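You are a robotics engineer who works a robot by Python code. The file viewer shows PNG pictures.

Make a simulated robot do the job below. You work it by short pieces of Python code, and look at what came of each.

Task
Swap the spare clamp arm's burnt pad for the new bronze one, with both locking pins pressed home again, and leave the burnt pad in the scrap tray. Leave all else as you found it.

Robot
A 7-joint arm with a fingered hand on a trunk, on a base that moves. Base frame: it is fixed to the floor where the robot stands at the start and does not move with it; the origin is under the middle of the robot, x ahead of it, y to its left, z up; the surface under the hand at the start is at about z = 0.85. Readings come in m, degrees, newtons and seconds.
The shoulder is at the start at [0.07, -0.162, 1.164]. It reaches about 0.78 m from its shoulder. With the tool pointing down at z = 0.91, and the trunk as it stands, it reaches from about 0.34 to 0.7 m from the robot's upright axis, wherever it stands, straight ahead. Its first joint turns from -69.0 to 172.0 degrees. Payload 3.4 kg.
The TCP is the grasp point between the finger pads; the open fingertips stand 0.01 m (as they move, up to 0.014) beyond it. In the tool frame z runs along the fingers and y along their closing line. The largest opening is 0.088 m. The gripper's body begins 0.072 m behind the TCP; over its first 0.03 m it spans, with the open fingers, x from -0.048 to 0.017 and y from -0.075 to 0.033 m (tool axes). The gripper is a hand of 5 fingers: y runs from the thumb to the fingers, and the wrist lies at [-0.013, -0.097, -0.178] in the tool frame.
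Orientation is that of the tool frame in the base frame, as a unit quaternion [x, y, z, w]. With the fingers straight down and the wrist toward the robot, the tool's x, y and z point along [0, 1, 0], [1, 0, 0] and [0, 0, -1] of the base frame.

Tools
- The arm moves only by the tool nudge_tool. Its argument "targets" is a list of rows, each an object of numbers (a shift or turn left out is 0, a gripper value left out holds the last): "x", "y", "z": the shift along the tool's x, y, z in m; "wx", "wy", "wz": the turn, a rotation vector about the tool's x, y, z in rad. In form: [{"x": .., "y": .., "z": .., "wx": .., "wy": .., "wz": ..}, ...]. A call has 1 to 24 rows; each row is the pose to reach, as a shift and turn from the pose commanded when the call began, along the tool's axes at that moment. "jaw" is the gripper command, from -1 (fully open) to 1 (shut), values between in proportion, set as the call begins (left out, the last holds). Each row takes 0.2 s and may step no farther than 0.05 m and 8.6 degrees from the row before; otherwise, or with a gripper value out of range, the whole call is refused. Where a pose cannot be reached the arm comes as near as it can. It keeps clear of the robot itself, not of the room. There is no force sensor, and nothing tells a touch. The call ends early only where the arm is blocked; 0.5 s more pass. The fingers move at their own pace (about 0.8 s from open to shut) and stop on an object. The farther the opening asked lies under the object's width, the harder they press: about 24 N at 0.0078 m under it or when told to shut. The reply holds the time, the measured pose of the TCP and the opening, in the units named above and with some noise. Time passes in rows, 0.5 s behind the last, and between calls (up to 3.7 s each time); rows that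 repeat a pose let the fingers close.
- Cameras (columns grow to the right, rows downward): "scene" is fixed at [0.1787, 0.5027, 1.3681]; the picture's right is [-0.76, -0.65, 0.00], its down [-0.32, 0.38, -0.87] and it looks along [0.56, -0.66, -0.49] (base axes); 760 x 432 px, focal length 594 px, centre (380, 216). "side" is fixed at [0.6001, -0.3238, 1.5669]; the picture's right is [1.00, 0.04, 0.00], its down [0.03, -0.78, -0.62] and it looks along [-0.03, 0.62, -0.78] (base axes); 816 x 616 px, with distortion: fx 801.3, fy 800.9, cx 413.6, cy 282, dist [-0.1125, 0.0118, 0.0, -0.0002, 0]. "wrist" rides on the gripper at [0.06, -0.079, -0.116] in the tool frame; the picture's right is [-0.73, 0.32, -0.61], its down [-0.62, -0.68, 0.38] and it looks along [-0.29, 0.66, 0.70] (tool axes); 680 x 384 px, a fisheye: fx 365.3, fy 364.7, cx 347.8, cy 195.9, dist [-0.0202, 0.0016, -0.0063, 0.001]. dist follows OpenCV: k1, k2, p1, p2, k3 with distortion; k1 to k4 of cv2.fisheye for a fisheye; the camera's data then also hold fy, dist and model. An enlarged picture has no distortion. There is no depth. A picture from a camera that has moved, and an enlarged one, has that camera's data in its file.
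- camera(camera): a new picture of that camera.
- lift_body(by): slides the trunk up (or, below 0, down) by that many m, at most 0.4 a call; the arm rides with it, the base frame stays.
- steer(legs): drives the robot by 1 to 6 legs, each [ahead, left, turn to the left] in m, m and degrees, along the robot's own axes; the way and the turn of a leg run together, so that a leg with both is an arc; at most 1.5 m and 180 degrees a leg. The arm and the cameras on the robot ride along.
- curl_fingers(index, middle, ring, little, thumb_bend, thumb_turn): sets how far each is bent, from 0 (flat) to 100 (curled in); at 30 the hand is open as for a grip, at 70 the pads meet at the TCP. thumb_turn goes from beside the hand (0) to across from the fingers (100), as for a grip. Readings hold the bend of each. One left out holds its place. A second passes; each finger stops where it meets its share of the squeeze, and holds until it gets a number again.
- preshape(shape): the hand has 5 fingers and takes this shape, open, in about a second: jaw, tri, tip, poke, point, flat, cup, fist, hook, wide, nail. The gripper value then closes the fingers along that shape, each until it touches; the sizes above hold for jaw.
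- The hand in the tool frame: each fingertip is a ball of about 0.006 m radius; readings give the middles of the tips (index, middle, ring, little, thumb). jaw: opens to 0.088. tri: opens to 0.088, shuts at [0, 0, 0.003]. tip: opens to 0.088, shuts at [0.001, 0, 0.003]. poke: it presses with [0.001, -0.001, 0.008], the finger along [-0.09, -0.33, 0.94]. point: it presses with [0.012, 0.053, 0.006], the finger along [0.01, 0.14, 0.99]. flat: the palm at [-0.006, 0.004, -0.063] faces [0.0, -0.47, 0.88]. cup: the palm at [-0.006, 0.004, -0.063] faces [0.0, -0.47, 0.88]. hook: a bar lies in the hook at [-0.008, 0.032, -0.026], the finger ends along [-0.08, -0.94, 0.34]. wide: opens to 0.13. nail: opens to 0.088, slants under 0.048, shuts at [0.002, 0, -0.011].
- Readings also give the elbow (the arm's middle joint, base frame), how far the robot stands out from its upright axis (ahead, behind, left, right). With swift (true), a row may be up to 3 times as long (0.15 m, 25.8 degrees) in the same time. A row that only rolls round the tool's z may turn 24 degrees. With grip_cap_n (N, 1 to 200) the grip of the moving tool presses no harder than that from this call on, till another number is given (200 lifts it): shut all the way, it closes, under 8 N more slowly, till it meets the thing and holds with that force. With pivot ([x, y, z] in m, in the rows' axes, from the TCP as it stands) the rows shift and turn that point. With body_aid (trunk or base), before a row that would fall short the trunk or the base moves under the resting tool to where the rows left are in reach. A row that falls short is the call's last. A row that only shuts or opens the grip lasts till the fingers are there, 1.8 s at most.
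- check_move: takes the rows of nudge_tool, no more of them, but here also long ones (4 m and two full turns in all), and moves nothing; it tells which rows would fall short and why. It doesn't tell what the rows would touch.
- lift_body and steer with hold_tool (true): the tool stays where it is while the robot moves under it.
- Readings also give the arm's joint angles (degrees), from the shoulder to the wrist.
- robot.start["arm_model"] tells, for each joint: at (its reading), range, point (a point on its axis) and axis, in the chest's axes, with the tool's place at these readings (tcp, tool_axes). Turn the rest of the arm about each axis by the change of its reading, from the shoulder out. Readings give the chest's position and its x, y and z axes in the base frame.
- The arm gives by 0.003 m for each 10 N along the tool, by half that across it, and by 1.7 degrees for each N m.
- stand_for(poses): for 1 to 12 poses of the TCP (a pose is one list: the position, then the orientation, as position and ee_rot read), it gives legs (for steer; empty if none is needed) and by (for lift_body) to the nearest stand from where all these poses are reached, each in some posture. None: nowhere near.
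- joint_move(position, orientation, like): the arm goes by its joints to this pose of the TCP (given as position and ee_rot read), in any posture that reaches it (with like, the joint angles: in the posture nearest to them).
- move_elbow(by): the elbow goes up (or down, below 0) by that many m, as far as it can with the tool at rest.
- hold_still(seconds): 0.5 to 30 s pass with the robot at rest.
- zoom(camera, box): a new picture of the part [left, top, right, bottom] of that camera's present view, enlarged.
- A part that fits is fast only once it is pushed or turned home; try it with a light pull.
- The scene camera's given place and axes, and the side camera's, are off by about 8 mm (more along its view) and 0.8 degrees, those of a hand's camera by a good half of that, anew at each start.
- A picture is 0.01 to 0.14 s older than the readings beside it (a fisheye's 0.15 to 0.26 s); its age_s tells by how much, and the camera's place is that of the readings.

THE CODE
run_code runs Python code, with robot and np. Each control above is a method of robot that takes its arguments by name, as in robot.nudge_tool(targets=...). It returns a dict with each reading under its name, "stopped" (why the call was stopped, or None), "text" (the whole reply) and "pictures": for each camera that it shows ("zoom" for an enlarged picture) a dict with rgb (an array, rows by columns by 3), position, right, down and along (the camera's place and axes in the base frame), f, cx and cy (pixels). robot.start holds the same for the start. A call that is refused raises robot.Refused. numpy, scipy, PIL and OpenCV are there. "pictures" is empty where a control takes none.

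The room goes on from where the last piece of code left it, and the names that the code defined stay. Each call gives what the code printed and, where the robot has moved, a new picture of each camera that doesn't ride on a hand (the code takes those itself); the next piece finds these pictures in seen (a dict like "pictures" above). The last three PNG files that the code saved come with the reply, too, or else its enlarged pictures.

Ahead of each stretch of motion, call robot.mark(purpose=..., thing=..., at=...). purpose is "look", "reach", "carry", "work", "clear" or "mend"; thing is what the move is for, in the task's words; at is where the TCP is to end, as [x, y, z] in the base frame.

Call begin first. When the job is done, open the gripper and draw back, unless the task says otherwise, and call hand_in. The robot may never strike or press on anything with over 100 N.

Request:
begin()

```text
The code runs in /workdir/runs/start0.
t: 0.0
position: [0.5484, -0.0021, 1.13]
ee_rot: [0.708, 0.707, 0.001, -0.002]
opening: 0.0876
shape: jaw
bend: [30.0, 30.0, 30.0, 30.0, 30.0, 97.0]
fingertips: [[0.0052, 0.0491, 0.0025], [-0.0088, 0.0497, 0.0034], [-0.0218, 0.0499, 0.0006], [-0.0364, 0.0478, -0.0159], [0.0001, -0.05, 0.0007]]
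joint angles: [117.3, 21.6, -99.2, 93.6, -100.0, 78.0, -106.2]
elbow: [0.3367, -0.2499, 1.2946]
trunk travel left (down, up): [-0.65, 0.29]
robot x, y, heading: [-0.0011, 0.0009, 0.2]
stands out: [0.612, 0.261, 0.261, 0.314]
chest position: [0.0007, -0.001, 1.1628]
chest axes: [[1.0, 0.0, -0.001], [0.0, 1.0, 0.0011], [0.001, -0.0011, 1.0]]
at 0 s; pictures: scene, side
```

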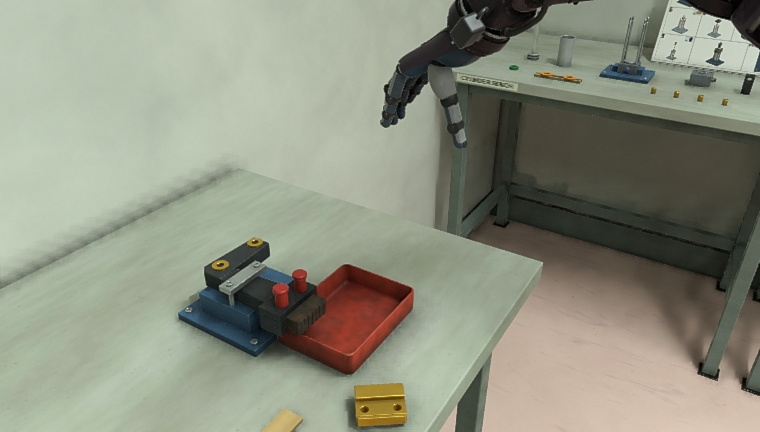

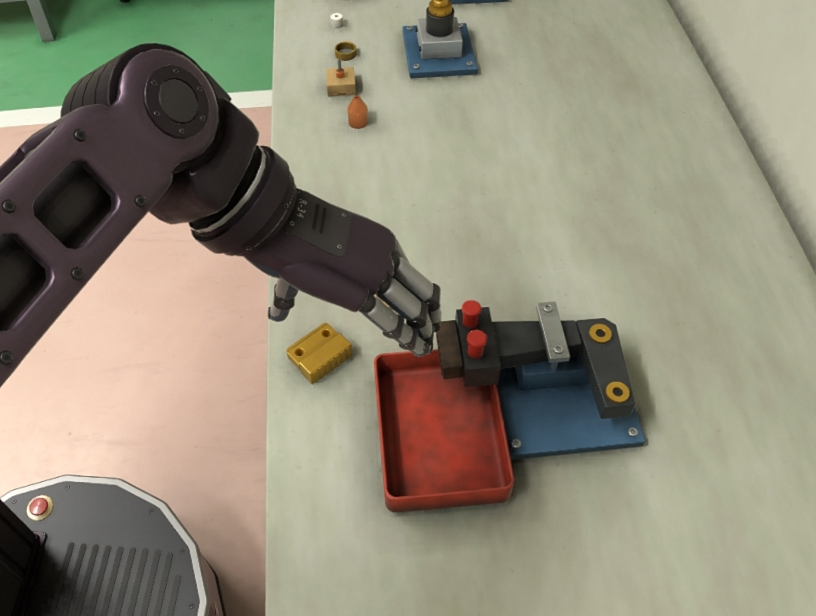

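```python
import json
from PIL import Image
print({k:v for k,v in robot.start.items() if k not in('pictures','text')})
for k,v in robot.start['pictures'].items(): print(k,{a:b for a,b in v.items() if a!='rgb'})
def save(p,n): Image.fromarray(p['rgb']).save(n)
z1=robot.zoom(camera='scene',box=[170,220,420,390])['pictures']['zoom']; save(z1,'z1.png')
z2=robot.zoom(camera='side',box=[410,270,660,460])['pictures']['zoom']; save(z2,'z2.png')
w0=robot.camera(camera='wrist')['pictures']['wrist']; save(w0,'w0.png')
print({a:b for a,b in z1.items() if a!='rgb'},z1['rgb'].shape)
print({a:b for a,b in w0.items() if a!='rgb'})
```

```text
{'stopped': None, 't': 0.0, 'position': [0.5484, -0.0021, 1.13], 'ee_rot': [0.708, 0.707, 0.001, -0.002], 'opening': 0.0876, 'shape': 'jaw', 'bend': [30.0, 30.0, 30.0, 30.0, 30.0, 97.0], 'fingertips': [[0.0052, 0.0491, 0.0025], [-0.0088, 0.0497, 0.0034], [-0.0218, 0.0499, 0.0006], [-0.0364, 0.0478, -0.0159], [0.0001, -0.05, 0.0007]], 'joint angles': [117.3, 21.6, -99.2, 93.6, -100.0, 78.0, -106.2], 'elbow': [0.3367, -0.2499, 1.2946], 'trunk travel left (down, up)': [-0.65, 0.29], 'robot x, y, heading': [-0.0011, 0.0009, 0.2], 'stands out': [0.612, 0.261, 0.261, 0.314], 'chest position': [0.0007, -0.001, 1.1628], 'chest axes': [[1.0, 0.0, -0.001], [0.0, 1.0, 0.0011], [0.001, -0.0011, 1.0]], 'arm_model': {'at': [117.28, 21.58, -99.16, 93.62, -100.03, 78.0, -106.17], 'range': [[-66.0, 170.0], [-23.0, 147.0], [-147.0, 147.0], [2.0, 144.0], [-164.0, 164.0], [-81.0, 81.0], [-172.0, 172.0]], 'point': [[0.0688, -0.0939, 0.0002], [0.0688, -0.1604, 0.0002], [0.1454, -0.1945, 0.0399], [0.3353, -0.2477, 0.133], [0.3882, -0.1781, 0.145], [0.449, -0.0113, 0.1445], [0.4821, -0.0113, 0.1006]], 'axis': [[0.0, -1.0, 0.0011], [0.4593, -0.0009, -0.8883], [0.826, -0.3674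, 0.4275], [-0.4014, 0.1491, 0.9037], [0.3428, 0.9394, -0.0027], [-0.7665, 0.278, -0.579], [0.6026, -0.0009, -0.7981]], 'slides': [False, False, False, False, False, False, False], 'tcp': [0.5461, 0.0011, -0.0332], 'tool_axes': [[0.0001, 1.0, -0.001], [1.0, -0.0001, 0.0009], [0.0009, -0.001, -1.0]]}}
scene {'position': array([0.1787, 0.5027, 1.3681]), 'right': array([-0.761 , -0.6487,  0.    ]), 'down': array([-0.3203,  0.3758, -0.8696]), 'along': array([ 0.5641, -0.6618, -0.4938]), 'f': 593.5, 'cx': 380.0, 'cy': 216.0, 'age_s': 0.045}
wrist {'position': array([0.4702, 0.0573, 1.2472]), 'right': array([ 0.3228, -0.7267,  0.6064]), 'down': array([-0.6822, -0.6228, -0.3831]), 'along': array([ 0.6561, -0.2899, -0.6968]), 'f': 365.3, 'cx': 347.8, 'cy': 195.9, 'fy': 364.7, 'dist': array([-0.0202,  0.0016, -0.0063,  0.001 ]), 'model': 'fisheye', 'age_s': 0.19}
side {'position': array([ 0.6001, -0.3238,  1.5669]), 'right': array([0.9991, 0.0421, 0.    ]), 'down': array([ 0.0329, -0.7805, -0.6243]), 'along': array([-0.0263,  0.6238, -0.7812]), 'f': 801.3, 'cx': 413.6, 'cy': 282.0, 'fy': 800.9, 'dist': array([-0.1125,  0.0118,  0.    , -0.0002,  0.    ]), 'model': 'radial', 'age_s': 0.061}
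{'position': array([0.1787, 0.5027, 1.3681]), 'right': array([-0.761 , -0.6487,  0.    ]), 'down': array([-0.3203,  0.3758, -0.8696]), 'along': array([ 0.5641, -0.6618, -0.4938]), 'f': 1508.1, 'cx': 596.0, 'cy': -10.2, 'age_s': 0.045} (432, 760, 3)
{'position': array([0.4702, 0.0573, 1.2472]), 'right': array([ 0.3228, -0.7267,  0.6064]), 'down': array([-0.6822, -0.6228, -0.3831]), 'along': array([ 0.6561, -0.2899, -0.6968]), 'f': 365.3, 'cx': 347.8, 'cy': 195.9, 'fy': 364.7, 'dist': array([-0.0202,  0.0016, -0.0063,  0.001 ]), 'model': 'fisheye', 'age_s': 0.19}
at 0 s; pictures: z1.png, z2.png, w0.png
```

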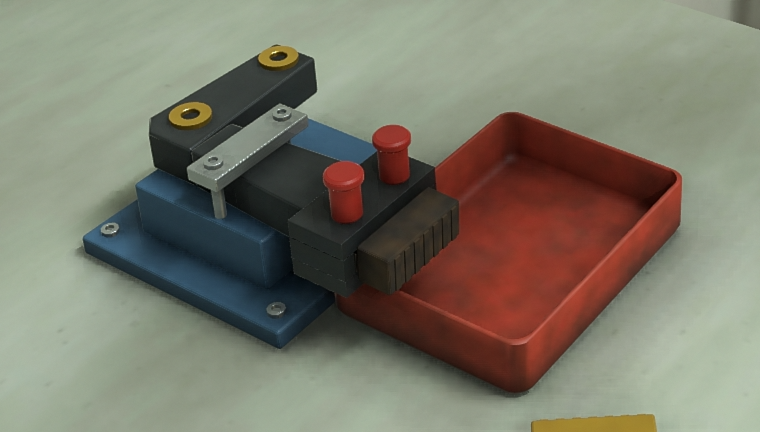

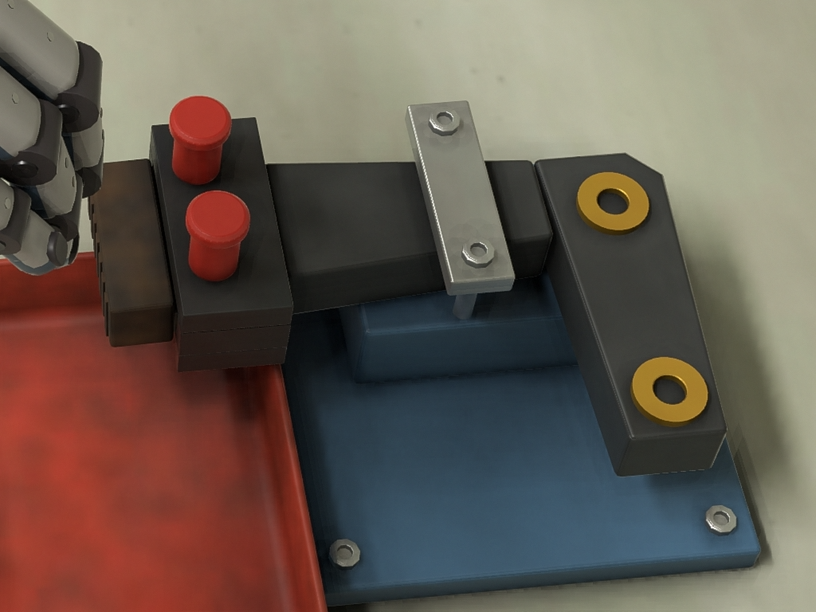

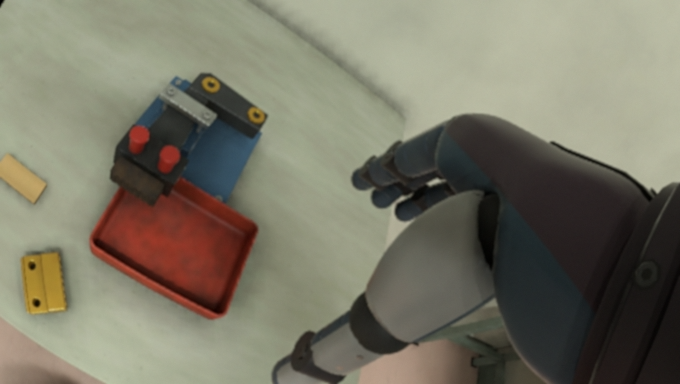

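```python
za=robot.zoom(camera='scene',box=[240,260,340,345])['pictures']['zoom']; save(za,'za.png')
zb=robot.zoom(camera='scene',box=[335,370,425,432])['pictures']['zoom']; save(zb,'zb.png')
zc=robot.zoom(camera='side',box=[270,305,370,395])['pictures']['zoom']; save(zc,'zc.png')
for z in (za,zb,zc):print({a:b for a,b in z.items() if a!='rgb'},z['rgb'].shape)
```

```text
{'position': array([0.1787, 0.5027, 1.3681]), 'right': array([-0.761 , -0.6487,  0.    ]), 'down': array([-0.3203,  0.3758, -0.8696]), 'along': array([ 0.5641, -0.6618, -0.4938]), 'f': 3016.1, 'cx': 837.4, 'cy': -223.6, 'age_s': 0.045} (432, 760, 3)
{'position': array([0.1787, 0.5027, 1.3681]), 'right': array([-0.761 , -0.6487,  0.    ]), 'down': array([-0.3203,  0.3758, -0.8696]), 'along': array([ 0.5641, -0.6618, -0.4938]), 'f': 4135.0, 'cx': 380.0, 'cy': -1073.0, 'age_s': 0.045} (432, 760, 3)
{'position': array([ 0.6001, -0.3238,  1.5669]), 'right': array([0.9991, 0.0421, 0.    ]), 'down': array([ 0.0329, -0.7805, -0.6243]), 'along': array([-0.0263,  0.6238, -0.7812]), 'f': 5406.0, 'cx': 1042.4, 'cy': -155.1, 'age_s': 0.061} (612, 816, 3)
at 0 s; pictures: za.png, zb.png, zc.png
```

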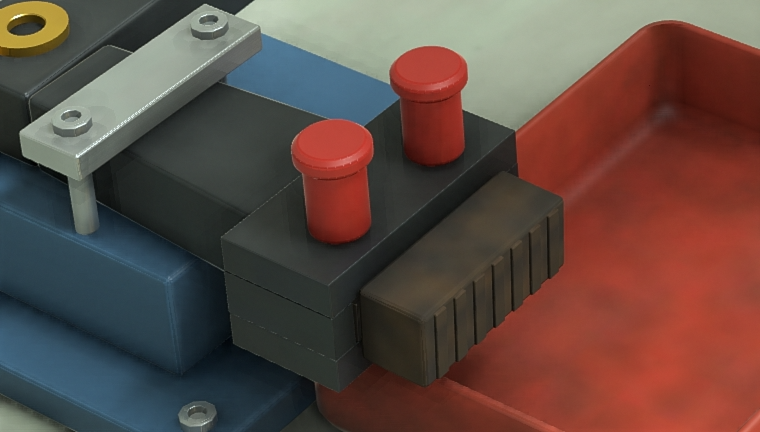

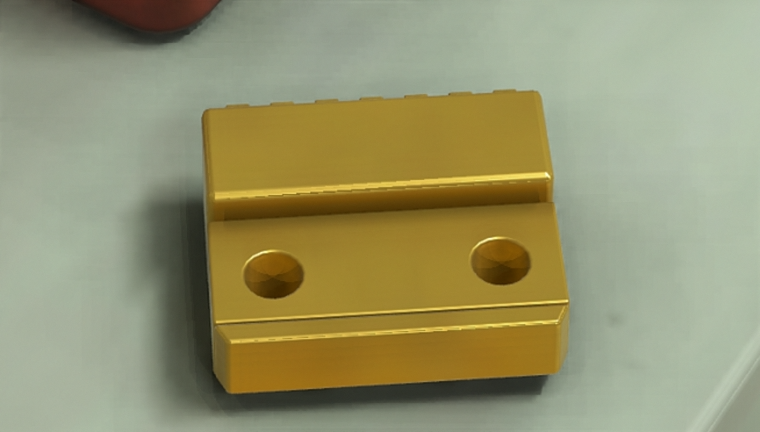

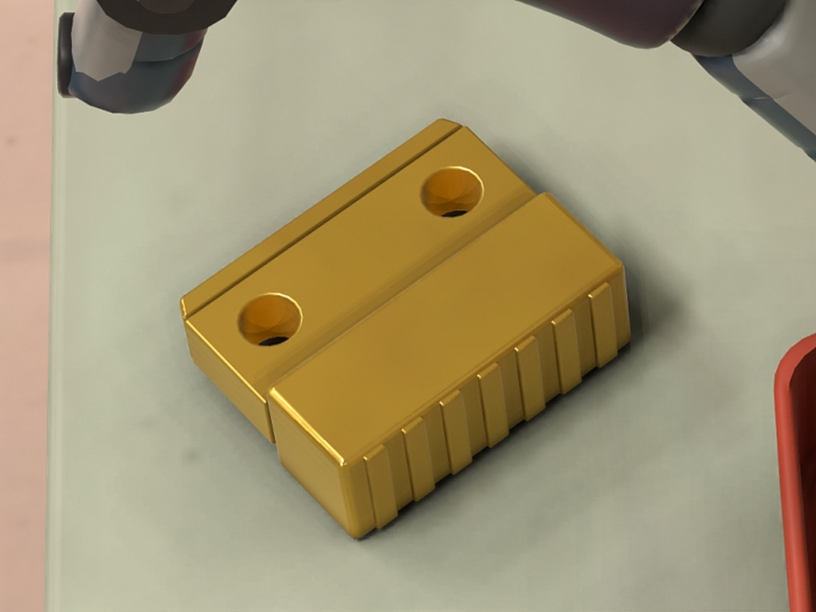

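```python
zd=robot.zoom(camera='side',box=[420,285,530,400])['pictures']['zoom']; save(zd,'zd.png')
ze=robot.zoom(camera='scene',box=[220,330,480,432])['pictures']['zoom']; save(ze,'ze.png')
zf=robot.zoom(camera='wrist',box=[0,60,280,330])['pictures']['zoom']; save(zf,'zf.png')
for z in (zd,ze,zf):print({a:b for a,b in z.items() if a!='rgb'},z['rgb'].shape)
```

```text
{'position': array([ 0.6001, -0.3238,  1.5669]), 'right': array([0.9991, 0.0421, 0.    ]), 'down': array([ 0.0329, -0.7805, -0.6243]), 'along': array([-0.0263,  0.6238, -0.7812]), 'f': 4240.7, 'cx': 81.3, 'cy': -15.8, 'age_s': 0.061} (612, 816, 3)
{'position': array([0.1787, 0.5027, 1.3681]), 'right': array([-0.761 , -0.6487,  0.    ]), 'down': array([-0.3203,  0.3758, -0.8696]), 'along': array([ 0.5641, -0.6618, -0.4938]), 'f': 1734.7, 'cx': 467.7, 'cy': -199.4, 'age_s': 0.045} (432, 760, 3)
{'position': array([0.4702, 0.0573, 1.2472]), 'right': array([ 0.3228, -0.7267,  0.6064]), 'down': array([-0.6822, -0.6228, -0.3831]), 'along': array([ 0.6561, -0.2899, -0.6968]), 'f': 472.4, 'cx': 768.7, 'cy': 342.3, 'age_s': 0.19} (680, 680, 3)
at 0 s; pictures: zd.png, ze.png, zf.png
```

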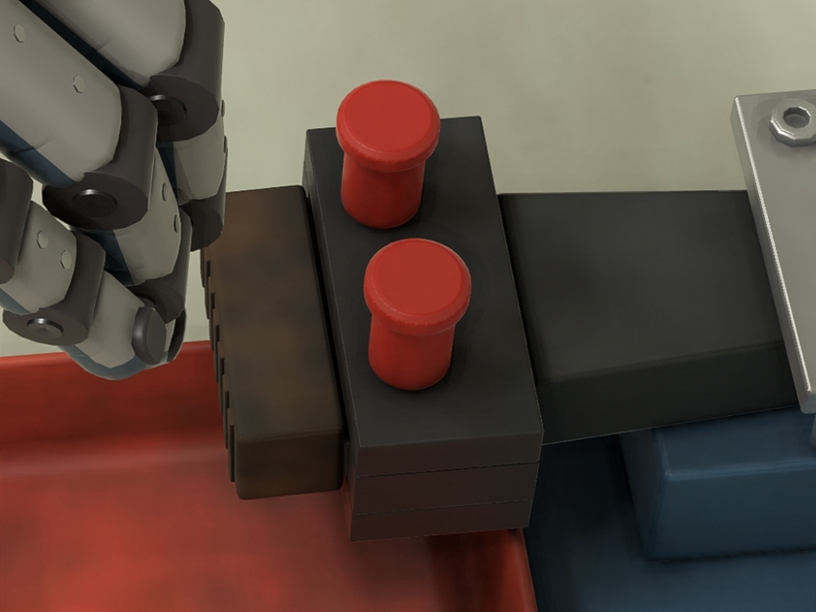

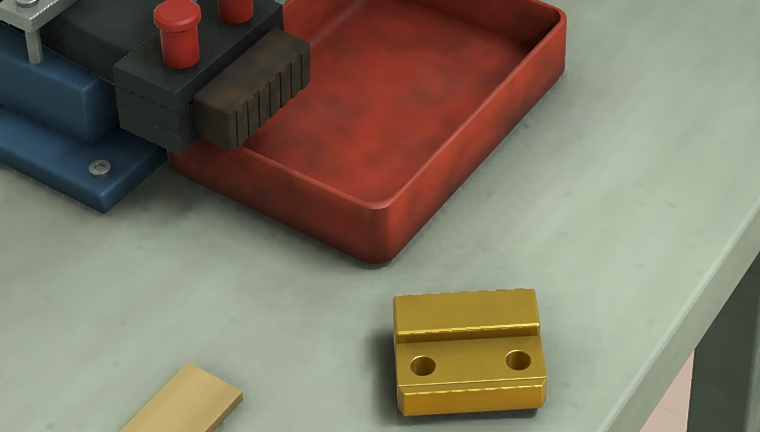

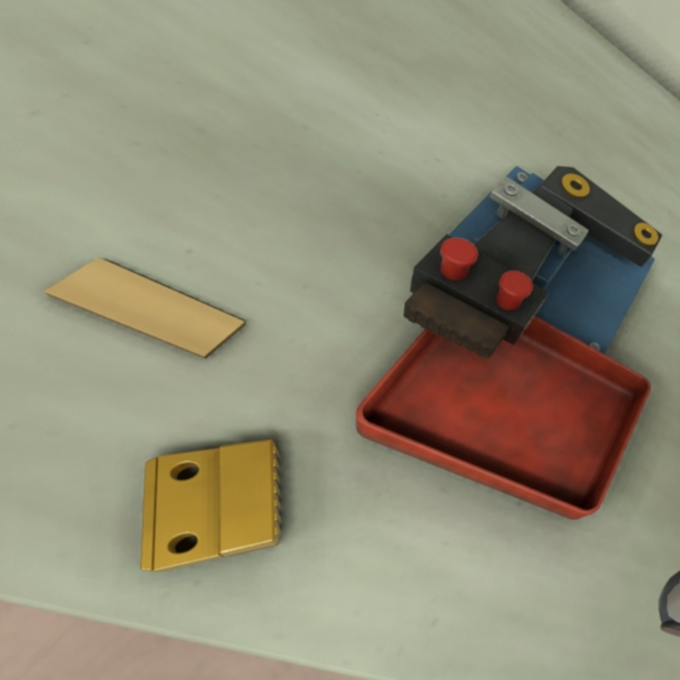

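```python
import cv2
from scipy.spatial.transform import Rotation as Rot
from scipy.optimize import least_squares
np.set_printoptions(precision=4,suppress=True,linewidth=160)
def camR(p):
    R=np.array([p['right'],p['down'],p['along']],float).T
    U,S,Vt=np.linalg.svd(R); return U@Vt
def ray_c(p,uv):
    u,v=uv; fx=p['f']; fy=p.get('fy',fx); m=p.get('model')
    K=np.array([[fx,0,p['cx']],[0,fy,p['cy']],[0,0,1.]])
    pt=np.array([[[u,v]]],float)
    if m=='fisheye': x,y=cv2.fisheye.undistortPoints(pt,K,np.array(p['dist'],float))[0,0]
    elif m=='radial': x,y=cv2.undistortPoints(pt,K,np.array(p['dist'],float))[0,0]
    else: x,y=(u-p['cx'])/fx,(v-p['cy'])/fy
    d=np.array([x,y,1.]); return d/np.linalg.norm(d)
def ray(p,uv): return np.array(p['position'],float), camR(p)@ray_c(p,uv)
def tri(*obs):
    A=np.zeros((3,3));b=np.zeros(3);rs=[ray(p,uv) for p,uv in obs]
    for o,d in rs:
        M=np.eye(3)-np.outer(d,d);A+=M;b+=M@o
    X=np.linalg.solve(A,b)
    return X,np.array([np.linalg.norm(np.cross(X-o,d)) for o,d in rs])
def onz(p,uv,z):
    o,d=ray(p,uv); return o+d*(z-o[2])/d[2]
F={
'pinL':[(za,(332,146)),(zd,(388,119)),(zf,(459,250))],
'pinR':[(za,(429,68)),(zd,(418,279)),(zf,(515,283))],
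'hole1':[(zb,(274,274)),(zc,(452,191)),(zf,(184,471))],
'hole2':[(zb,(501,261)),(zc,(270,319)),(zf,(183,543))],
'ring1':[(z1,(190,114)),(z2,(613,201)),(zf,(575,184))],
'ring2':[(z1,(278,56)),(z2,(670,389)),(zf,(646,233))],
'nutA':[(za,(72,117)),(z2,(444,121)),(zf,(511,189))],
'nutB':[(za,(209,21)),(z2,(478,252)),(zf,(574,229))],
'headFL':[(za,(331,285)),(zd,(306,130))],
'headFR':[(za,(516,130)),(zd,(358,447))],
'headBL':[(za,(221,236)),(zd,(481,116))],
}
for k,o in F.items(): print(k,*tri(*o), tri(*o[:2])[0])
```

```text
pinL [0.6382 0.146  0.9457] [0.0004 0.0028 0.0032] [0.6375 0.1448 0.9446]
pinR [0.6434 0.1103 0.9461] [0.0002 0.0027 0.0029] [0.6428 0.1091 0.9452]
hole1 [0.4874 0.1644 0.8653] [0.0013 0.0021 0.0011] [0.4875 0.1637 0.865 ]
hole2 [0.462  0.1389 0.8651] [0.0015 0.002  0.0006] [0.462  0.1385 0.8649]
ring1 [0.7682 0.1408 0.9193] [0.0002 0.0039 0.0041] [0.7679 0.1391 0.9176]
ring2 [0.7786 0.0733 0.9192] [0.0002 0.0039 0.0039] [0.7779 0.072  0.9176]
nutA [0.7161 0.1637 0.9267] [0.0002 0.0035 0.0034] [0.7159 0.1624 0.9253]
nutB [0.7239 0.1143 0.9266] [0.0002 0.0037 0.0037] [0.7232 0.1131 0.9252]
headFL [0.6235 0.16   0.9201] [0.0013 0.0013] [0.6235 0.16   0.9201]
headFR [0.6338 0.0897 0.92  ] [0.0017 0.0017] [0.6338 0.0897 0.92  ]
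headBL [0.6569 0.1649 0.9201] [0.0014 0.0014] [0.6569 0.1649 0.9201]
at 0 s; pictures: none, as the robot has not moved
```

```python
AM=robot.start['arm_model']
q0=np.array(AM['at']);PTS=np.array(AM['point']);AX=np.array(AM['axis']);AX/=np.linalg.norm(AX,axis=1)[:,None]
RNG=np.array(AM['range'])
T0=np.eye(4);T0[:3,3]=AM['tcp'];U,S,Vt=np.linalg.svd(np.array(AM['tool_axes']).T);T0[:3,:3]=U@Vt
def fk(q,all=False):
    T=np.eye(4);ps=[]
    for i in range(7):
        ps.append(T[:3,:3]@PTS[i]+T[:3,3])
        R=Rot.from_rotvec(AX[i]*np.radians(q[i]-q0[i])).as_matrix()
        M=np.eye(4);M[:3,:3]=R;M[:3,3]=PTS[i]-R@PTS[i];T=T@M
    return (T@T0,np.array(ps)) if all else T@T0
def Rdown(yaw,tx=0,ty=0):
    a=np.radians(yaw);y=np.array([np.cos(a),np.sin(a),0]);z=np.array([0,0,-1.]);x=np.cross(y,z)
    return np.array([x,y,z]).T@Rot.from_rotvec(np.radians([tx,ty,0])).as_matrix()
def ik(p,R,chest,hd=0,seed=None,w=0.002):
    Rc=Rot.from_euler('z',hd,degrees=True).as_matrix()
    pl=Rc.T@(np.array(p)-chest);Rl=Rc.T@R
    mid=RNG.mean(1);half=(RNG[:,1]-RNG[:,0])/2
    def f(q):
        T=fk(q);return np.r_[(T[:3,3]-pl)*10,Rot.from_matrix(T[:3,:3]@Rl.T).as_rotvec()*2,w*((q-mid)/half)**3*5]
    s=least_squares(f,np.clip(q0 if seed is None else seed,RNG[:,0]+.1,RNG[:,1]-.1),bounds=(RNG[:,0],RNG[:,1]),x_scale=30,max_nfev=60)
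    r=f(s.x);return s.x,np.linalg.norm(r[:3])/10,np.degrees(np.linalg.norm(r[3:6])/2),np.minimum(s.x-RNG[:,0],RNG[:,1]-s.x).min()
poses={'pinR':([0.643,0.110,0.935],8.3),'ring1':([0.768,0.14,0.94],8.3),'ring2':([0.778,0.073,0.94],8.3),'padB':([0.618,0.123,0.905],-81.7),'padA':([0.618,0.123,0.905],98.3),'new':([0.49,0.137,0.862],45)}
print(onz(robot.start['pictures']['scene'],(541,262),0.85),onz(robot.start['pictures']['scene'],(430,428),0.85),onz(robot.start['pictures']['side'],(270,100),0.85),onz(robot.start['pictures']['side'],(266,600),0.85),onz(robot.start['pictures']['scene'],(240,168),0.85))
for ch in ([0,0,1.163],[0.12,0.15,1.163],[0.12,0.25,1.163],[0.12,0.25,1.28],[0.12,0.35,1.28],[0.12,0.35,1.163]):
    print(ch)
    for k,(p,yw) in poses.items():
        q,e,a,m=ik(p,Rdown(yw),np.array(ch));print('  ',k,q.round(0),round(e,4),round(a,1),round(m,1))
```

```text
[ 0.486  -0.2439  0.85  ] [0.427  0.1277 0.85  ] [0.359  0.5698 0.85  ] [ 0.4608 -0.1166  0.85  ] [ 1.1202 -0.157   0.85  ]
[0, 0, 1.163]
   pinR [  91.   -5. -106.   50. -110.   55. -121.] 0.0 0.0 18.1
   ring1 [  83.  -19.  -90.   12. -115.   39. -147.] 0.0602 12.0 4.3
   ring2 [  84.  -13.  -98.   12. -102.   38. -154.] 0.0496 10.2 9.5
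   padB [  93.  -23. -132.   32.  -79.   81.  -47.] 0.0374 14.7 0.0
   padA [  92.   -9. -147.   30. -164.  -56.  -98.] 0.0203 11.3 0.0
   new [  85.    9. -108.   91. -128.   46. -124.] 0.0 0.0 32.1
[0.12, 0.15, 1.163]
   pinR [ 102.   31. -116.  110. -127.   60.  -93.] 0.0 0.0 21.5
   ring1 [  94.   16. -108.   69. -111.   51. -122.] 0.0 0.0 29.5
   ring2 [  93.   24. -106.   70. -110.   49. -131.] 0.0 0.0 31.7
   padB [ 111.   -8. -142.   82.  -70.   77.  -26.] 0.0 0.0 3.7
   padA [ 109.   21. -147.   87. -164.  -33. -116.] 0.0134 10.8 0.0
   new [  74.   42. -103.  134. -147.   60. -119.] 0.0 0.0 10.3
[0.12, 0.25, 1.163]
   pinR [  96.   50. -108.  113. -127.   58. -111.] 0.0 0.0 23.0
   ring1 [  93.   30. -106.   75. -111.   49. -132.] 0.0 0.0 32.1
   ring2 [  92.   36. -103.   71. -105.   47. -145.] 0.0 0.0 27.1
   padB [ 114.    7. -145.   95.  -81.   73.  -25.] 0.0 0.0 1.7
   padA [ 114.   39. -147.  113. -122.    6. -172.] 0.0414 24.7 0.0
   new [  66.   65.  -94.  135. -138.   49. -141.] 0.0 0.0 8.7
[0.12, 0.25, 1.28]
   pinR [  71.   47.  -99.  104. -145.   53. -110.] 0.0 0.0 18.9
   ring1 [  79.   26. -105.   65. -121.   39. -129.] 0.0 0.0 41.8
   ring2 [  78.   31. -104.   60. -111.   35. -144.] 0.0 0.0 28.1
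   padB [  94.    7. -142.   83.  -94.   73.  -20.] 0.0 0.0 4.6
   padA [  90.   30. -147.   72. -164.  -39. -134.] 0.0133 12.3 0.0
   new [  41.   57.  -85.  119. -153.   39. -145.] 0.0 0.0 11.3
[0.12, 0.35, 1.28]
   pinR [  66.   60.  -92.  100. -137.   43. -127.] 0.0 0.0 27.3
   ring1 [  78.   36. -104.   63. -110.   33. -147.] 0.0 0.0 24.9
   ring2 [  76.   38. -101.   51.  -91.   31. -172.] 0.0001 0.0 0.0
   padB [  94.   23. -142.   88. -105.   72.  -25.] 0.0 0.0 5.4
   padA [  73.   27. -147.   23. -164.  -81. -132.] 0.0288 13.0 0.0
   new [  56.   71. -103.  113. -140.   19. -156.] 0.0 0.0 16.1
[0.12, 0.35, 1.163]
   pinR [  89.   65.  -99.  109. -120.   53. -132.] 0.0 0.0 28.3
   ring1 [  91.   41. -102.   73. -104.   46. -148.] 0.0 0.0 23.6
   ring2 [  88.   44.  -96.   63.  -96.   46. -167.] 0.0 0.0 5.5
   padB [ 115.   24. -147.  100.  -93.   74.  -30.] 0.0 0.0 0.0
   padA [ 111.   54. -147.  112. -136.    7. -172.] 0.0598 33.0 0.0
   new [  64.   82.  -91.  129. -116.   35. -171.] 0.0 0.0 1.1
at 0 s; pictures: none, as the robot has not moved
```

```python
import itertools,time
poses={'pinR':([0.643,0.110,0.935],8.3),'pinUp':([0.638,0.146,1.0],8.3),'ring1':([0.768,0.14,0.94],8.3),'ring2':([0.778,0.073,0.99],8.3),'padB':([0.618,0.123,0.905],-81.7),'padB2':([0.57,0.116,0.905],-81.7),'new':([0.49,0.137,0.862],45)}
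res=[];t0=time.time()
ea=np.array([np.cos(np.radians(8.5)),np.sin(np.radians(8.5))])
for by,dist,hd,h in itertools.product([0.1,0.2,0.3],[0.33,0.38],[-20,0,20],[1.163,1.28,1.38]):
    bx=(0.443-dist-ea[1]*by)/ea[0]
    ms=[]
    for k,(p,yw) in poses.items():
        q,e,a,m=ik(p,Rdown(yw),np.array([bx,by,h]),hd,w=0.004)
        ms.append(m if e<0.001 and a<0.3 else -e*1000-a)
    res.append((min(ms),round(bx,3),by,hd,h,np.round(ms)))
    if time.time()-t0>100:break
res.sort(key=lambda r:-r[0])
for r in res[:15]:print(r)
print(len(res),time.time()-t0)
```

```text
(np.float64(4.47848238330468), np.float64(0.084), 0.2, 0, 1.28, array([23., 25., 32., 22.,  4.,  5., 12.]))
(np.float64(3.3729325292495957), np.float64(0.034), 0.2, 20, 1.28, array([24., 24., 29., 16.,  6.,  3., 13.]))
(np.float64(3.2095607690547183), np.float64(0.084), 0.2, 0, 1.163, array([25., 23., 32., 21.,  4.,  3., 16.]))
(np.float64(2.517287269178766), np.float64(0.049), 0.1, 20, 1.28, array([22., 21., 40., 37.,  3.,  3.,  5.]))
(np.float64(2.1374801161168477), np.float64(0.069), 0.3, 20, 1.28, array([25., 27., 29.,  9.,  6.,  2., 15.]))
(np.float64(1.5677205246461483), np.float64(0.084), 0.2, 20, 1.38, array([ 5., 11., 37., 38.,  9.,  8.,  2.]))
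(np.float64(0.40376087790576776), np.float64(0.084), 0.2, 20, 1.28, array([16., 18., 38., 36.,  3.,  0.,  6.]))
(np.float64(1.0241495687068891e-06), np.float64(0.099), 0.1, 0, 1.28, array([23., 23., 21., 34.,  0.,  2.,  5.]))
(np.float64(4.453806923265802e-08), np.float64(0.099), 0.1, 20, 1.163, array([15., 16., 26., 24.,  0.,  0.,  6.]))
(np.float64(3.268496584496461e-13), np.float64(0.099), 0.1, 0, 1.163, array([23., 23., 27., 28.,  0.,  2., 18.]))
(np.float64(1.9895196601282805e-13), np.float64(0.034), 0.2, 20, 1.163, array([22., 18., 30., 16.,  0.,  0., 16.]))
(np.float64(2.842170943040401e-14), np.float64(0.099), 0.1, 20, 1.28, array([16., 16., 34., 32.,  3.,  2.,  0.]))
(np.float64(2.842170943040401e-14), np.float64(0.049), 0.1, 20, 1.163, array([20., 18., 29., 27.,  0.,  0., 16.]))
(np.float64(2.842170943040401e-14), np.float64(0.084), 0.2, 20, 1.163, array([17., 13., 28., 26.,  0.,  0.,  5.]))
(np.float64(-1.979900886269112), np.float64(0.099), 0.1, 20, 1.38, array([ 4., 14., 32., 33.,  5.,  7., -2.]))
54 22.04496741294861
at 0 s; pictures: none, as the robot has not moved
```

```python
print(Rdown(-81.7,0,15))
for ch,hd in (([0.084,0.2,1.28],0),([0.084,0.2,1.163],0),([0.07,0.28,1.163],10),([0.07,0.28,1.25],10)):
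  print(ch,hd)
  for ty in (-15,0,10,20,30):
    for k in ('padB','padB2','new'):
        p,yw=poses[k]
        q,e,a,m=ik(p,Rdown(yw,0,ty),np.array(ch),hd,w=0.004);print('  ',ty,k,q.round(0),round(e,4),round(a,1),round(m,1))
```

```text
[[ 0.9558  0.1444  0.2561]
 [ 0.1394 -0.9895  0.0374]
 [ 0.2588  0.     -0.9659]]
[0.084, 0.2, 1.28] 0
   -15 padB [  86.   -8. -147.   46.  -71.   81.  -53.] 0.0025 1.9 0.0
   -15 padB2 [  91.   -4. -144.   65.  -74.   80.  -41.] 0.0 0.0 0.9
   -15 new [  15.   35.  -50.  116. -164.   63. -172.] 0.0023 1.8 0.0
   0 padB [  89.   -2. -140.   65.  -89.   77.  -30.] 0.0 0.0 4.5
   0 padB2 [  94.    0. -142.   82.  -90.   74.  -17.] 0.0 0.0 4.7
   0 new [  50.   47.  -92.  112. -152.   42. -140.] 0.0 0.0 12.3
   10 padB [  91.    1. -140.   75.  -99.   74.  -14.] 0.0 0.0 7.2
   10 padB2 [  95.    1. -143.   90. -100.   73.   -2.] 0.0 0.0 4.1
   10 new [  59.   47. -101.  107. -137.   29. -143.] 0.0 0.0 27.4
   20 padB [  91.    1. -141.   83. -110.   73.    2.] 0.0 0.0 5.9
   20 padB2 [  95.    1. -145.   96. -110.   73.   14.] 0.0 0.0 1.9
   20 new [  76.   42. -126.  100. -119.    7. -142.] 0.0 0.0 20.8
   30 padB [  91.    1. -144.   88. -119.   74.   17.] 0.0 0.0 3.1
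   30 padB2 [  93.   -0. -147.  100. -120.   77.   28.] 0.0 0.0 0.0
   30 new [  84.   35. -143.   93. -138.  -14. -110.] 0.0 0.0 4.0
[0.084, 0.2, 1.163] 0
   -15 padB [ 107.   -5. -147.   67.  -63.   81.  -51.] 0.0048 3.9 0.0
   -15 padB2 [ 111.   -4. -147.   79.  -62.   81.  -44.] 0.0001 0.1 0.0
   -15 new [  79.   45. -109.  134. -155.   65. -123.] 0.0 0.0 9.2
   0 padB [ 110.   -2. -143.   78.  -75.   77.  -33.] 0.0 0.0 3.5
   0 padB2 [ 114.    0. -144.   93.  -76.   74.  -22.] 0.0 0.0 3.2
   0 new [  74.   52.  -99.  128. -138.   50. -134.] 0.0 0.0 16.1
   10 padB [ 111.    1. -142.   88.  -85.   73.  -17.] 0.0 0.0 4.9
   10 padB2 [ 115.    2. -143.  102.  -86.   72.   -7.] 0.0 0.0 3.9
   10 new [  75.   54. -100.  123. -124.   40. -142.] 0.0 0.0 21.2
   20 padB [ 112.    2. -142.   96.  -96.   72.   -1.] 0.0 0.0 4.6
   20 padB2 [ 116.    1. -144.  109.  -97.   71.    9.] 0.0 0.0 2.9
   20 new [  73.   55.  -99.  117. -104.   34. -156.] 0.0 0.0 15.6
   30 padB [ 112.    1. -144.  102. -106.   72.   14.] 0.0 0.0 2.7
   30 padB2 [ 116.   -1. -146.  114. -107.   72.   25.] 0.0 0.0 0.6
   30 new [  52.   54.  -72.  111.  -90.   44. -172.] 0.0007 0.4 0.0
[0.07, 0.28, 1.163] 10
   -15 padB [ 109.   21. -147.   78.  -76.   81.  -50.] 0.0028 2.9 0.0
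   -15 padB2 [ 113.   25. -147.   93.  -79.   81.  -41.] 0.0023 2.1 0.0
   -15 new [  52.   76.  -81.  137. -152.   54. -142.] 0.0 0.0 7.4
   0 padB [ 113.   24. -147.   91.  -87.   76.  -31.] 0.0 0.0 0.0
   0 padB2 [ 116.   29. -147.  105.  -91.   78.  -22.] 0.0 0.0 0.0
   0 new [  61.   79.  -87.  129. -127.   39. -153.] 0.0 0.0 15.3
   10 padB [ 114.   27. -147.  100.  -98.   74.  -17.] 0.0 0.0 0.0
   10 padB2 [ 117.   31. -147.  113. -102.   77.   -8.] 0.0 0.0 0.0
   10 new [  61.   80.  -86.  122. -105.   34. -168.] 0.0 0.0 3.5
   20 padB [ 114.   29. -147.  107. -110.   74.   -2.] 0.0 0.0 0.0
   20 padB2 [ 115.   33. -147.  119. -114.   79.    6.] 0.0 0.0 0.0
   20 new [  99.   76. -131.  119.  -90.   23. -172.] 0.0064 3.8 0.0
   30 padB [ 112.   31. -147.  113. -122.   78.   11.] 0.0 0.0 0.0
   30 padB2 [ 114.   35. -147.  123. -124.   81.   16.] 0.0043 2.5 0.0
   30 new [  25.   74.  -44.  117.  -90.   44. -172.] 0.0153 8.7 0.0
[0.07, 0.28, 1.25] 10
   -15 padB [  95.   17. -146.   66.  -79.   79.  -50.] 0.0 0.0 1.2
   -15 padB2 [  99.   22. -147.   84.  -82.   77.  -39.] 0.0 0.0 0.0
   -15 new [  24.   67.  -63.  125. -164.   48. -146.] 0.0 0.0 0.0
   0 padB [  98.   24. -143.   83.  -95.   74.  -27.] 0.0 0.0 4.1
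   0 padB2 [ 102.   26. -146.   97.  -99.   73.  -17.] 0.0 0.0 0.7
   0 new [  46.   72.  -86.  118. -143.   30. -147.] 0.0 0.0 21.5
   10 padB [  99.   27. -143.   92. -107.   73.  -13.] 0.0 0.0 4.3
   10 padB2 [ 102.   28. -147.  105. -110.   73.   -2.] 0.0 0.0 0.0
   10 new [  69.   71. -112.  111. -119.   17. -159.] 0.0 0.0 12.6
   20 padB [  98.   28. -144.   99. -119.   73.    2.] 0.0 0.0 3.0
   20 padB2 [ 100.   30. -147.  111. -123.   76.   12.] 0.0 0.0 0.0
   20 new [  93.   62. -147.  104. -164.   -8.  -99.] 0.0013 0.6 0.0
   30 padB [  98.   28. -147.  104. -130.   75.   17.] 0.0 0.0 0.1
   30 padB2 [  97.   31. -147.  114. -134.   81.   23.] 0.0013 0.8 0.0
   30 new [  80.   68. -127.  109.  -90.    9. -172.] 0.0164 10.5 0.0
at 0 s; pictures: none, as the robot has not moved
```

```python
poses={'pinR':([0.643,0.110,0.935],8.3,0),'ring1':([0.768,0.14,0.94],8.3,0),'ring2':([0.778,0.073,0.99],8.3,0),'padB':([0.618,0.123,0.905],-81.7,0),'padB2':([0.578,0.117,0.905],-81.7,0),'new':([0.49,0.137,0.862],45,0)}
res=[];t0=time.time()
for by,dist,hd,h in itertools.product([0.2,0.27,0.34],[0.32,0.36],[-30,-15,0,15],[1.2,1.28,1.35]):
    bx=(0.443-dist-ea[1]*by)/ea[0]
    ms=[]
    for k,(p,yw,ty) in poses.items():
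        q,e,a,m=ik(p,Rdown(yw,0,ty),np.array([bx,by,h]),hd,w=0.004)
        ms.append(m if e<0.001 and a<0.3 else -e*1000-a)
    res.append((round(float(min(ms)),1),round(float(bx),3),by,hd,h,np.round(ms)))
res.sort(key=lambda r:-r[0])
for r in res[:15]:print(r)
print()
res.sort(key=lambda r:-min(r[5][3:5]))
for r in res[:10]:print(r)
PL=[list(p)+list(Rot.from_matrix(Rdown(yw,0,ty)).as_quat()) for p,yw,ty in poses.values()]
PL=[[float(v) for v in r] for r in PL]
print(robot.stand_for(poses=PL))
```

```text
(7.6, 0.084, 0.27, 15, 1.35, array([13., 36., 18.,  9.,  8.,  9.]))
(6.9, 0.054, 0.2, 15, 1.35, array([14., 23., 17.,  7.,  8.,  7.]))
(4.7, 0.094, 0.2, 0, 1.28, array([21., 37., 27.,  5.,  5., 11.]))
(4.5, 0.094, 0.2, 0, 1.35, array([13., 25., 22.,  5.,  6.,  6.]))
(4.2, 0.084, 0.27, 0, 1.28, array([25., 23.,  8.,  7.,  4., 19.]))
(3.5, 0.094, 0.2, 0, 1.2, array([25., 35., 26.,  4.,  3., 18.]))
(3.3, 0.054, 0.2, 15, 1.28, array([22., 35., 23.,  6.,  3., 12.]))
(2.5, 0.054, 0.2, 0, 1.2, array([29., 17.,  6.,  2.,  4., 26.]))
(2.1, 0.044, 0.27, 15, 1.28, array([27., 19.,  2.,  7.,  5., 19.]))
(1.9, 0.094, 0.2, 15, 1.35, array([ 8., 35., 39.,  8.,  6.,  2.]))
(1.6, 0.084, 0.27, 0, 1.2, array([29., 26., 11.,  3.,  2., 21.]))
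(1.4, 0.084, 0.27, 15, 1.28, array([21., 38., 20.,  4.,  1., 13.]))
(1.2, 0.094, 0.2, 15, 1.28, array([16., 38., 37.,  3.,  1.,  6.]))
(0.0, 0.094, 0.2, -15, 1.2, array([30., 12.,  5.,  0.,  3., 25.]))
(0.0, 0.094, 0.2, 15, 1.2, array([20., 32., 30.,  0.,  0., 10.]))

(-20.4, 0.074, 0.34, 0, 1.35, array([ 28., -14., -20.,  10.,  10.,  20.]))
(-26.1, 0.033, 0.34, 15, 1.35, array([ 33., -18., -26.,  11.,  10.,  22.]))
(-45.2, 0.033, 0.34, 0, 1.35, array([ 34., -42., -45.,  10.,  10.,  23.]))
(-6.5, 0.044, 0.27, 15, 1.35, array([20., -2., -7.,  9.,  9., 15.]))
(-7.8, 0.074, 0.34, 15, 1.35, array([22.,  7., -8., 10.,  9., 17.]))
(7.6, 0.084, 0.27, 15, 1.35, array([13., 36., 18.,  9.,  8.,  9.]))
(-1.9, 0.084, 0.27, 0, 1.35, array([18.,  2., -2.,  8.,  8., 14.]))
(-33.1, 0.033, 0.34, 0, 1.28, array([ 33., -24., -33.,   8.,   9.,  16.]))
(-45.4, 0.074, 0.34, -15, 1.35, array([ 34., -44., -45.,   8.,   8.,  18.]))
(6.9, 0.054, 0.2, 15, 1.35, array([14., 23., 17.,  7.,  8.,  7.]))
{'stopped': None, 'text': 'legs: [[0.225, 0.075, 0.0]]\nby: 0.0', 'legs': [[0.225, 0.075, 0.0]], 'by': 0.0, 'pictures': {}}
at 0 s; pictures: scene, side
```

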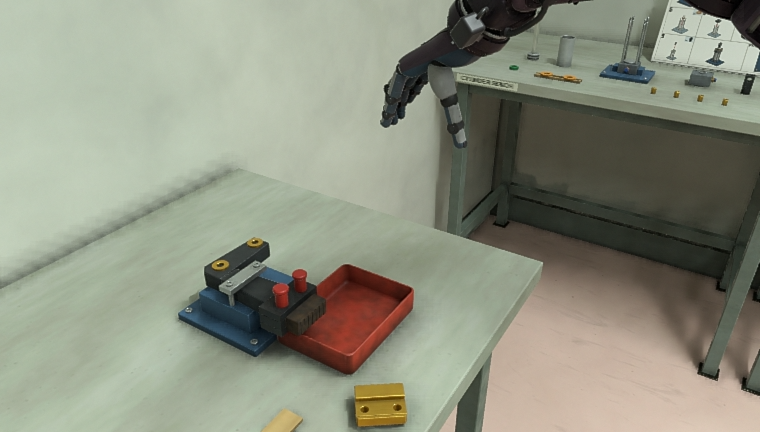

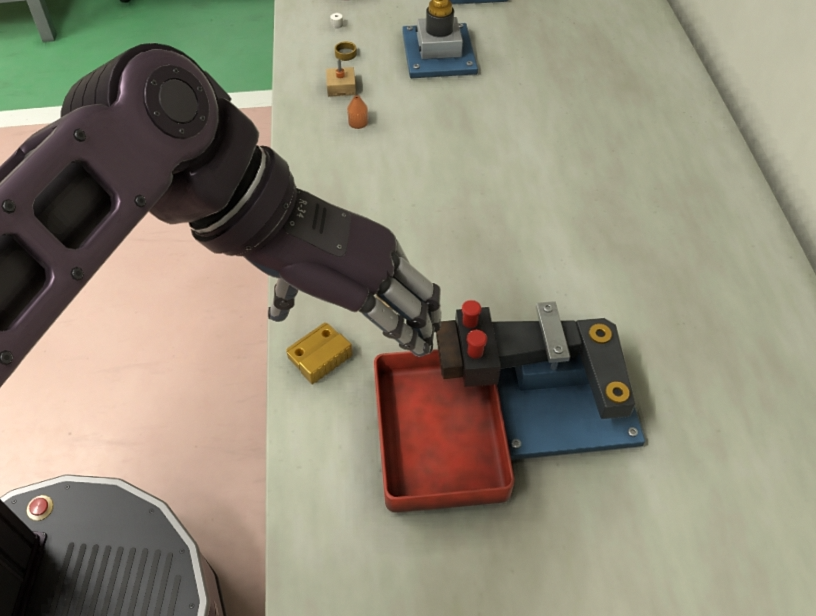

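```python
for k,(p,yw,ty) in poses.items():
    q,e,a,m=ik(p,Rdown(yw,0,ty),np.array([0.08,0.24,1.323]),8.5,w=0.004);print(k,q.round(0),round(e,4),round(m,1))
def show(r,keys=('t','position','ee_rot','opening','bend','joint angles','robot x, y, heading','chest position','stopped')):
    print({k:r.get(k) for k in keys})
LOG=[]
robot.mark(purpose='reach',thing='locking pin',at=[0.643,0.110,0.935])
r=robot.steer(legs=[[0.095,0.234,8.5]]);show(r);LOG.append(r)
r=robot.lift_body(by=0.16,hold_tool=True);show(r);LOG.append(r)
print(r['text'])
```

```text
pinR [  62.   51.  -92.   94. -148.   48. -112.] 0.0 16.4
ring1 [  73.   27. -103.   49. -114.   32. -138.] 0.0 33.6
ring2 [  77.   37. -100.   52. -105.   35. -152.] 0.0 19.8
padB [  84.   15. -138.   70.  -98.   73.  -26.] 0.0 7.6
padB2 [  87.   17. -142.   83. -100.   73.  -16.] 0.0 5.3
new [  31.   58.  -77.  107. -154.   32. -146.] 0.0 10.1
{'t': 2.2, 'position': [0.6183, 0.3217, 1.1302], 'ee_rot': [0.652, 0.758, 0.001, -0.001], 'opening': 0.0876, 'bend': [30.0, 30.0, 30.0, 30.0, 30.0, 97.0], 'joint angles': [117.3, 21.6, -99.1, 93.6, -99.9, 78.0, -106.3], 'robot x, y, heading': [0.077, 0.2387, 9.0], 'chest position': [0.0773, 0.2391, 1.163], 'stopped': None}
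{'t': 5.2, 'position': [0.6183, 0.3196, 1.1285], 'ee_rot': [0.652, 0.758, 0.001, -0.001], 'opening': 0.0876, 'bend': [30.0, 30.0, 30.0, 30.0, 30.0, 97.0], 'joint angles': [101.9, 21.7, -109.1, 100.9, -120.3, 68.8, -90.9], 'robot x, y, heading': [0.077, 0.2388, 9.0], 'chest position': [0.0766, 0.2387, 1.3242], 'stopped': None}
t: 5.2
position: [0.6183, 0.3196, 1.1285]
ee_rot: [0.652, 0.758, 0.001, -0.001]
opening: 0.0876
shape: jaw
bend: [30.0, 30.0, 30.0, 30.0, 30.0, 97.0]
fingertips: [[0.0052, 0.0491, 0.0025], [-0.0088, 0.0497, 0.0034], [-0.0218, 0.0499, 0.0006], [-0.0364, 0.0478, -0.0159], [0.0001, -0.05, 0.0007]]
joint angles: [101.9, 21.7, -109.1, 100.9, -120.3, 68.8, -90.9]
elbow: [0.4701, 0.0477, 1.3757]
trunk travel left (down, up): [-0.81, 0.13]
robot x, y, heading: [0.077, 0.2388, 9.0]
stands out: [0.612, 0.261, 0.261, 0.317]
chest position: [0.0766, 0.2387, 1.3242]
chest axes: [[0.9887, 0.1497, -0.001], [-0.1497, 0.9887, 0.0011], [0.0012, -0.0009, 1.0]]
at 5 s; pictures: scene, side
```

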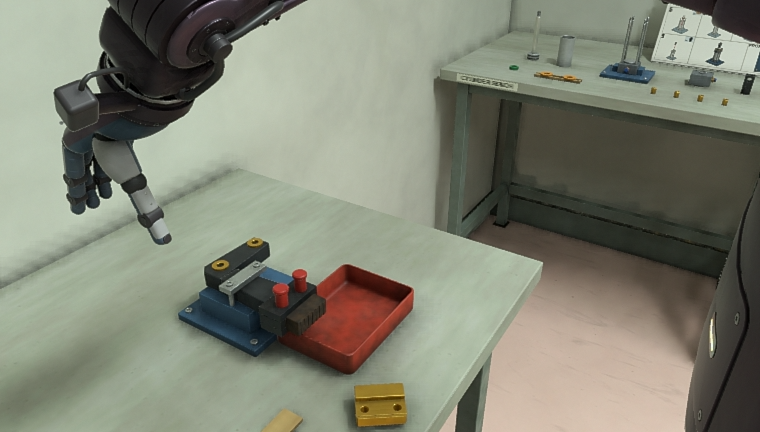

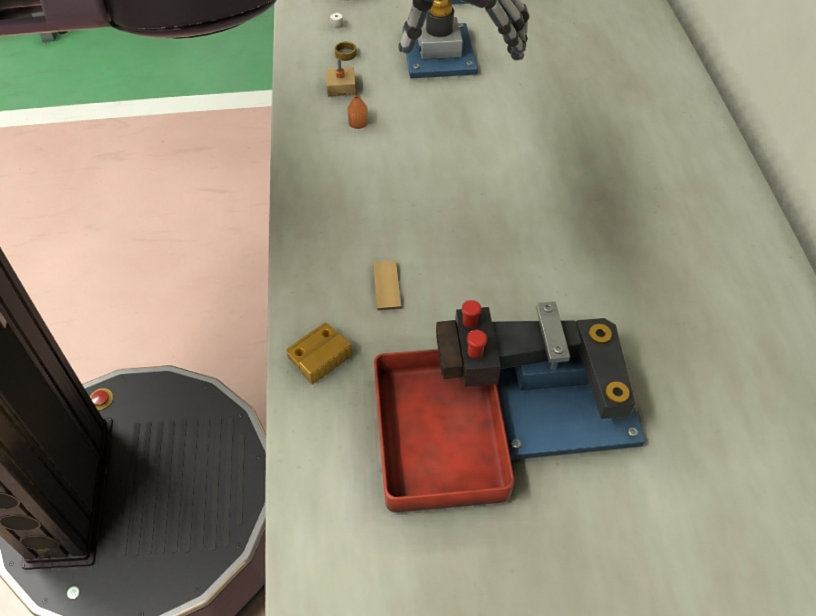

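```python
r=robot.preshape(shape='tri');LOG.append(r);print(r['text'])
def zoom(cam,box,n=None):
    z=robot.zoom(camera=cam,box=[int(b) for b in box]);p=z['pictures']['zoom'];p['r']={k:v for k,v in z.items() if k not in('pictures',)}
    if n:save(p,n)
    return p
def cam(c,n=None):
    z=robot.camera(camera=c);p=z['pictures'][c];p['r']={k:v for k,v in z.items() if k not in('pictures',)}
    if n:save(p,n)
    return p
h1s=zoom('scene',[40,130,200,260],'h1s.png');h1d=zoom('side',[390,0,540,90],'h1d.png');w1=cam('wrist','w1.png')
print(w1['r'].keys());r1=r
```

```text
t: 6.1
position: [0.6182, 0.3215, 1.1289]
ee_rot: [0.652, 0.758, 0.001, -0.001]
opening: 0.0864
shape: tri
bend: [31.0, 30.0, 93.0, 92.0, 30.0, 97.0]
fingertips: [[0.0066, 0.0489, 0.0017], [-0.0071, 0.0498, 0.0028], [-0.0211, -0.006, -0.0439], [-0.0309, -0.0084, -0.0475], [0.0001, -0.05, 0.0007]]
joint angles: [102.0, 21.7, -109.0, 100.9, -120.2, 68.8, -90.9]
elbow: [0.4701, 0.0477, 1.3757]
trunk travel left (down, up): [-0.81, 0.13]
robot x, y, heading: [0.077, 0.2388, 9.0]
stands out: [0.612, 0.261, 0.261, 0.317]
chest position: [0.0766, 0.2387, 1.3241]
chest axes: [[0.9887, 0.1497, -0.0011], [-0.1497, 0.9887, 0.0011], [0.0012, -0.0009, 1.0]]
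dict_keys(['stopped', 'text', 'taken'])
at 6 s; pictures: scene, side, h1s.png, h1d.png, w1.png
```

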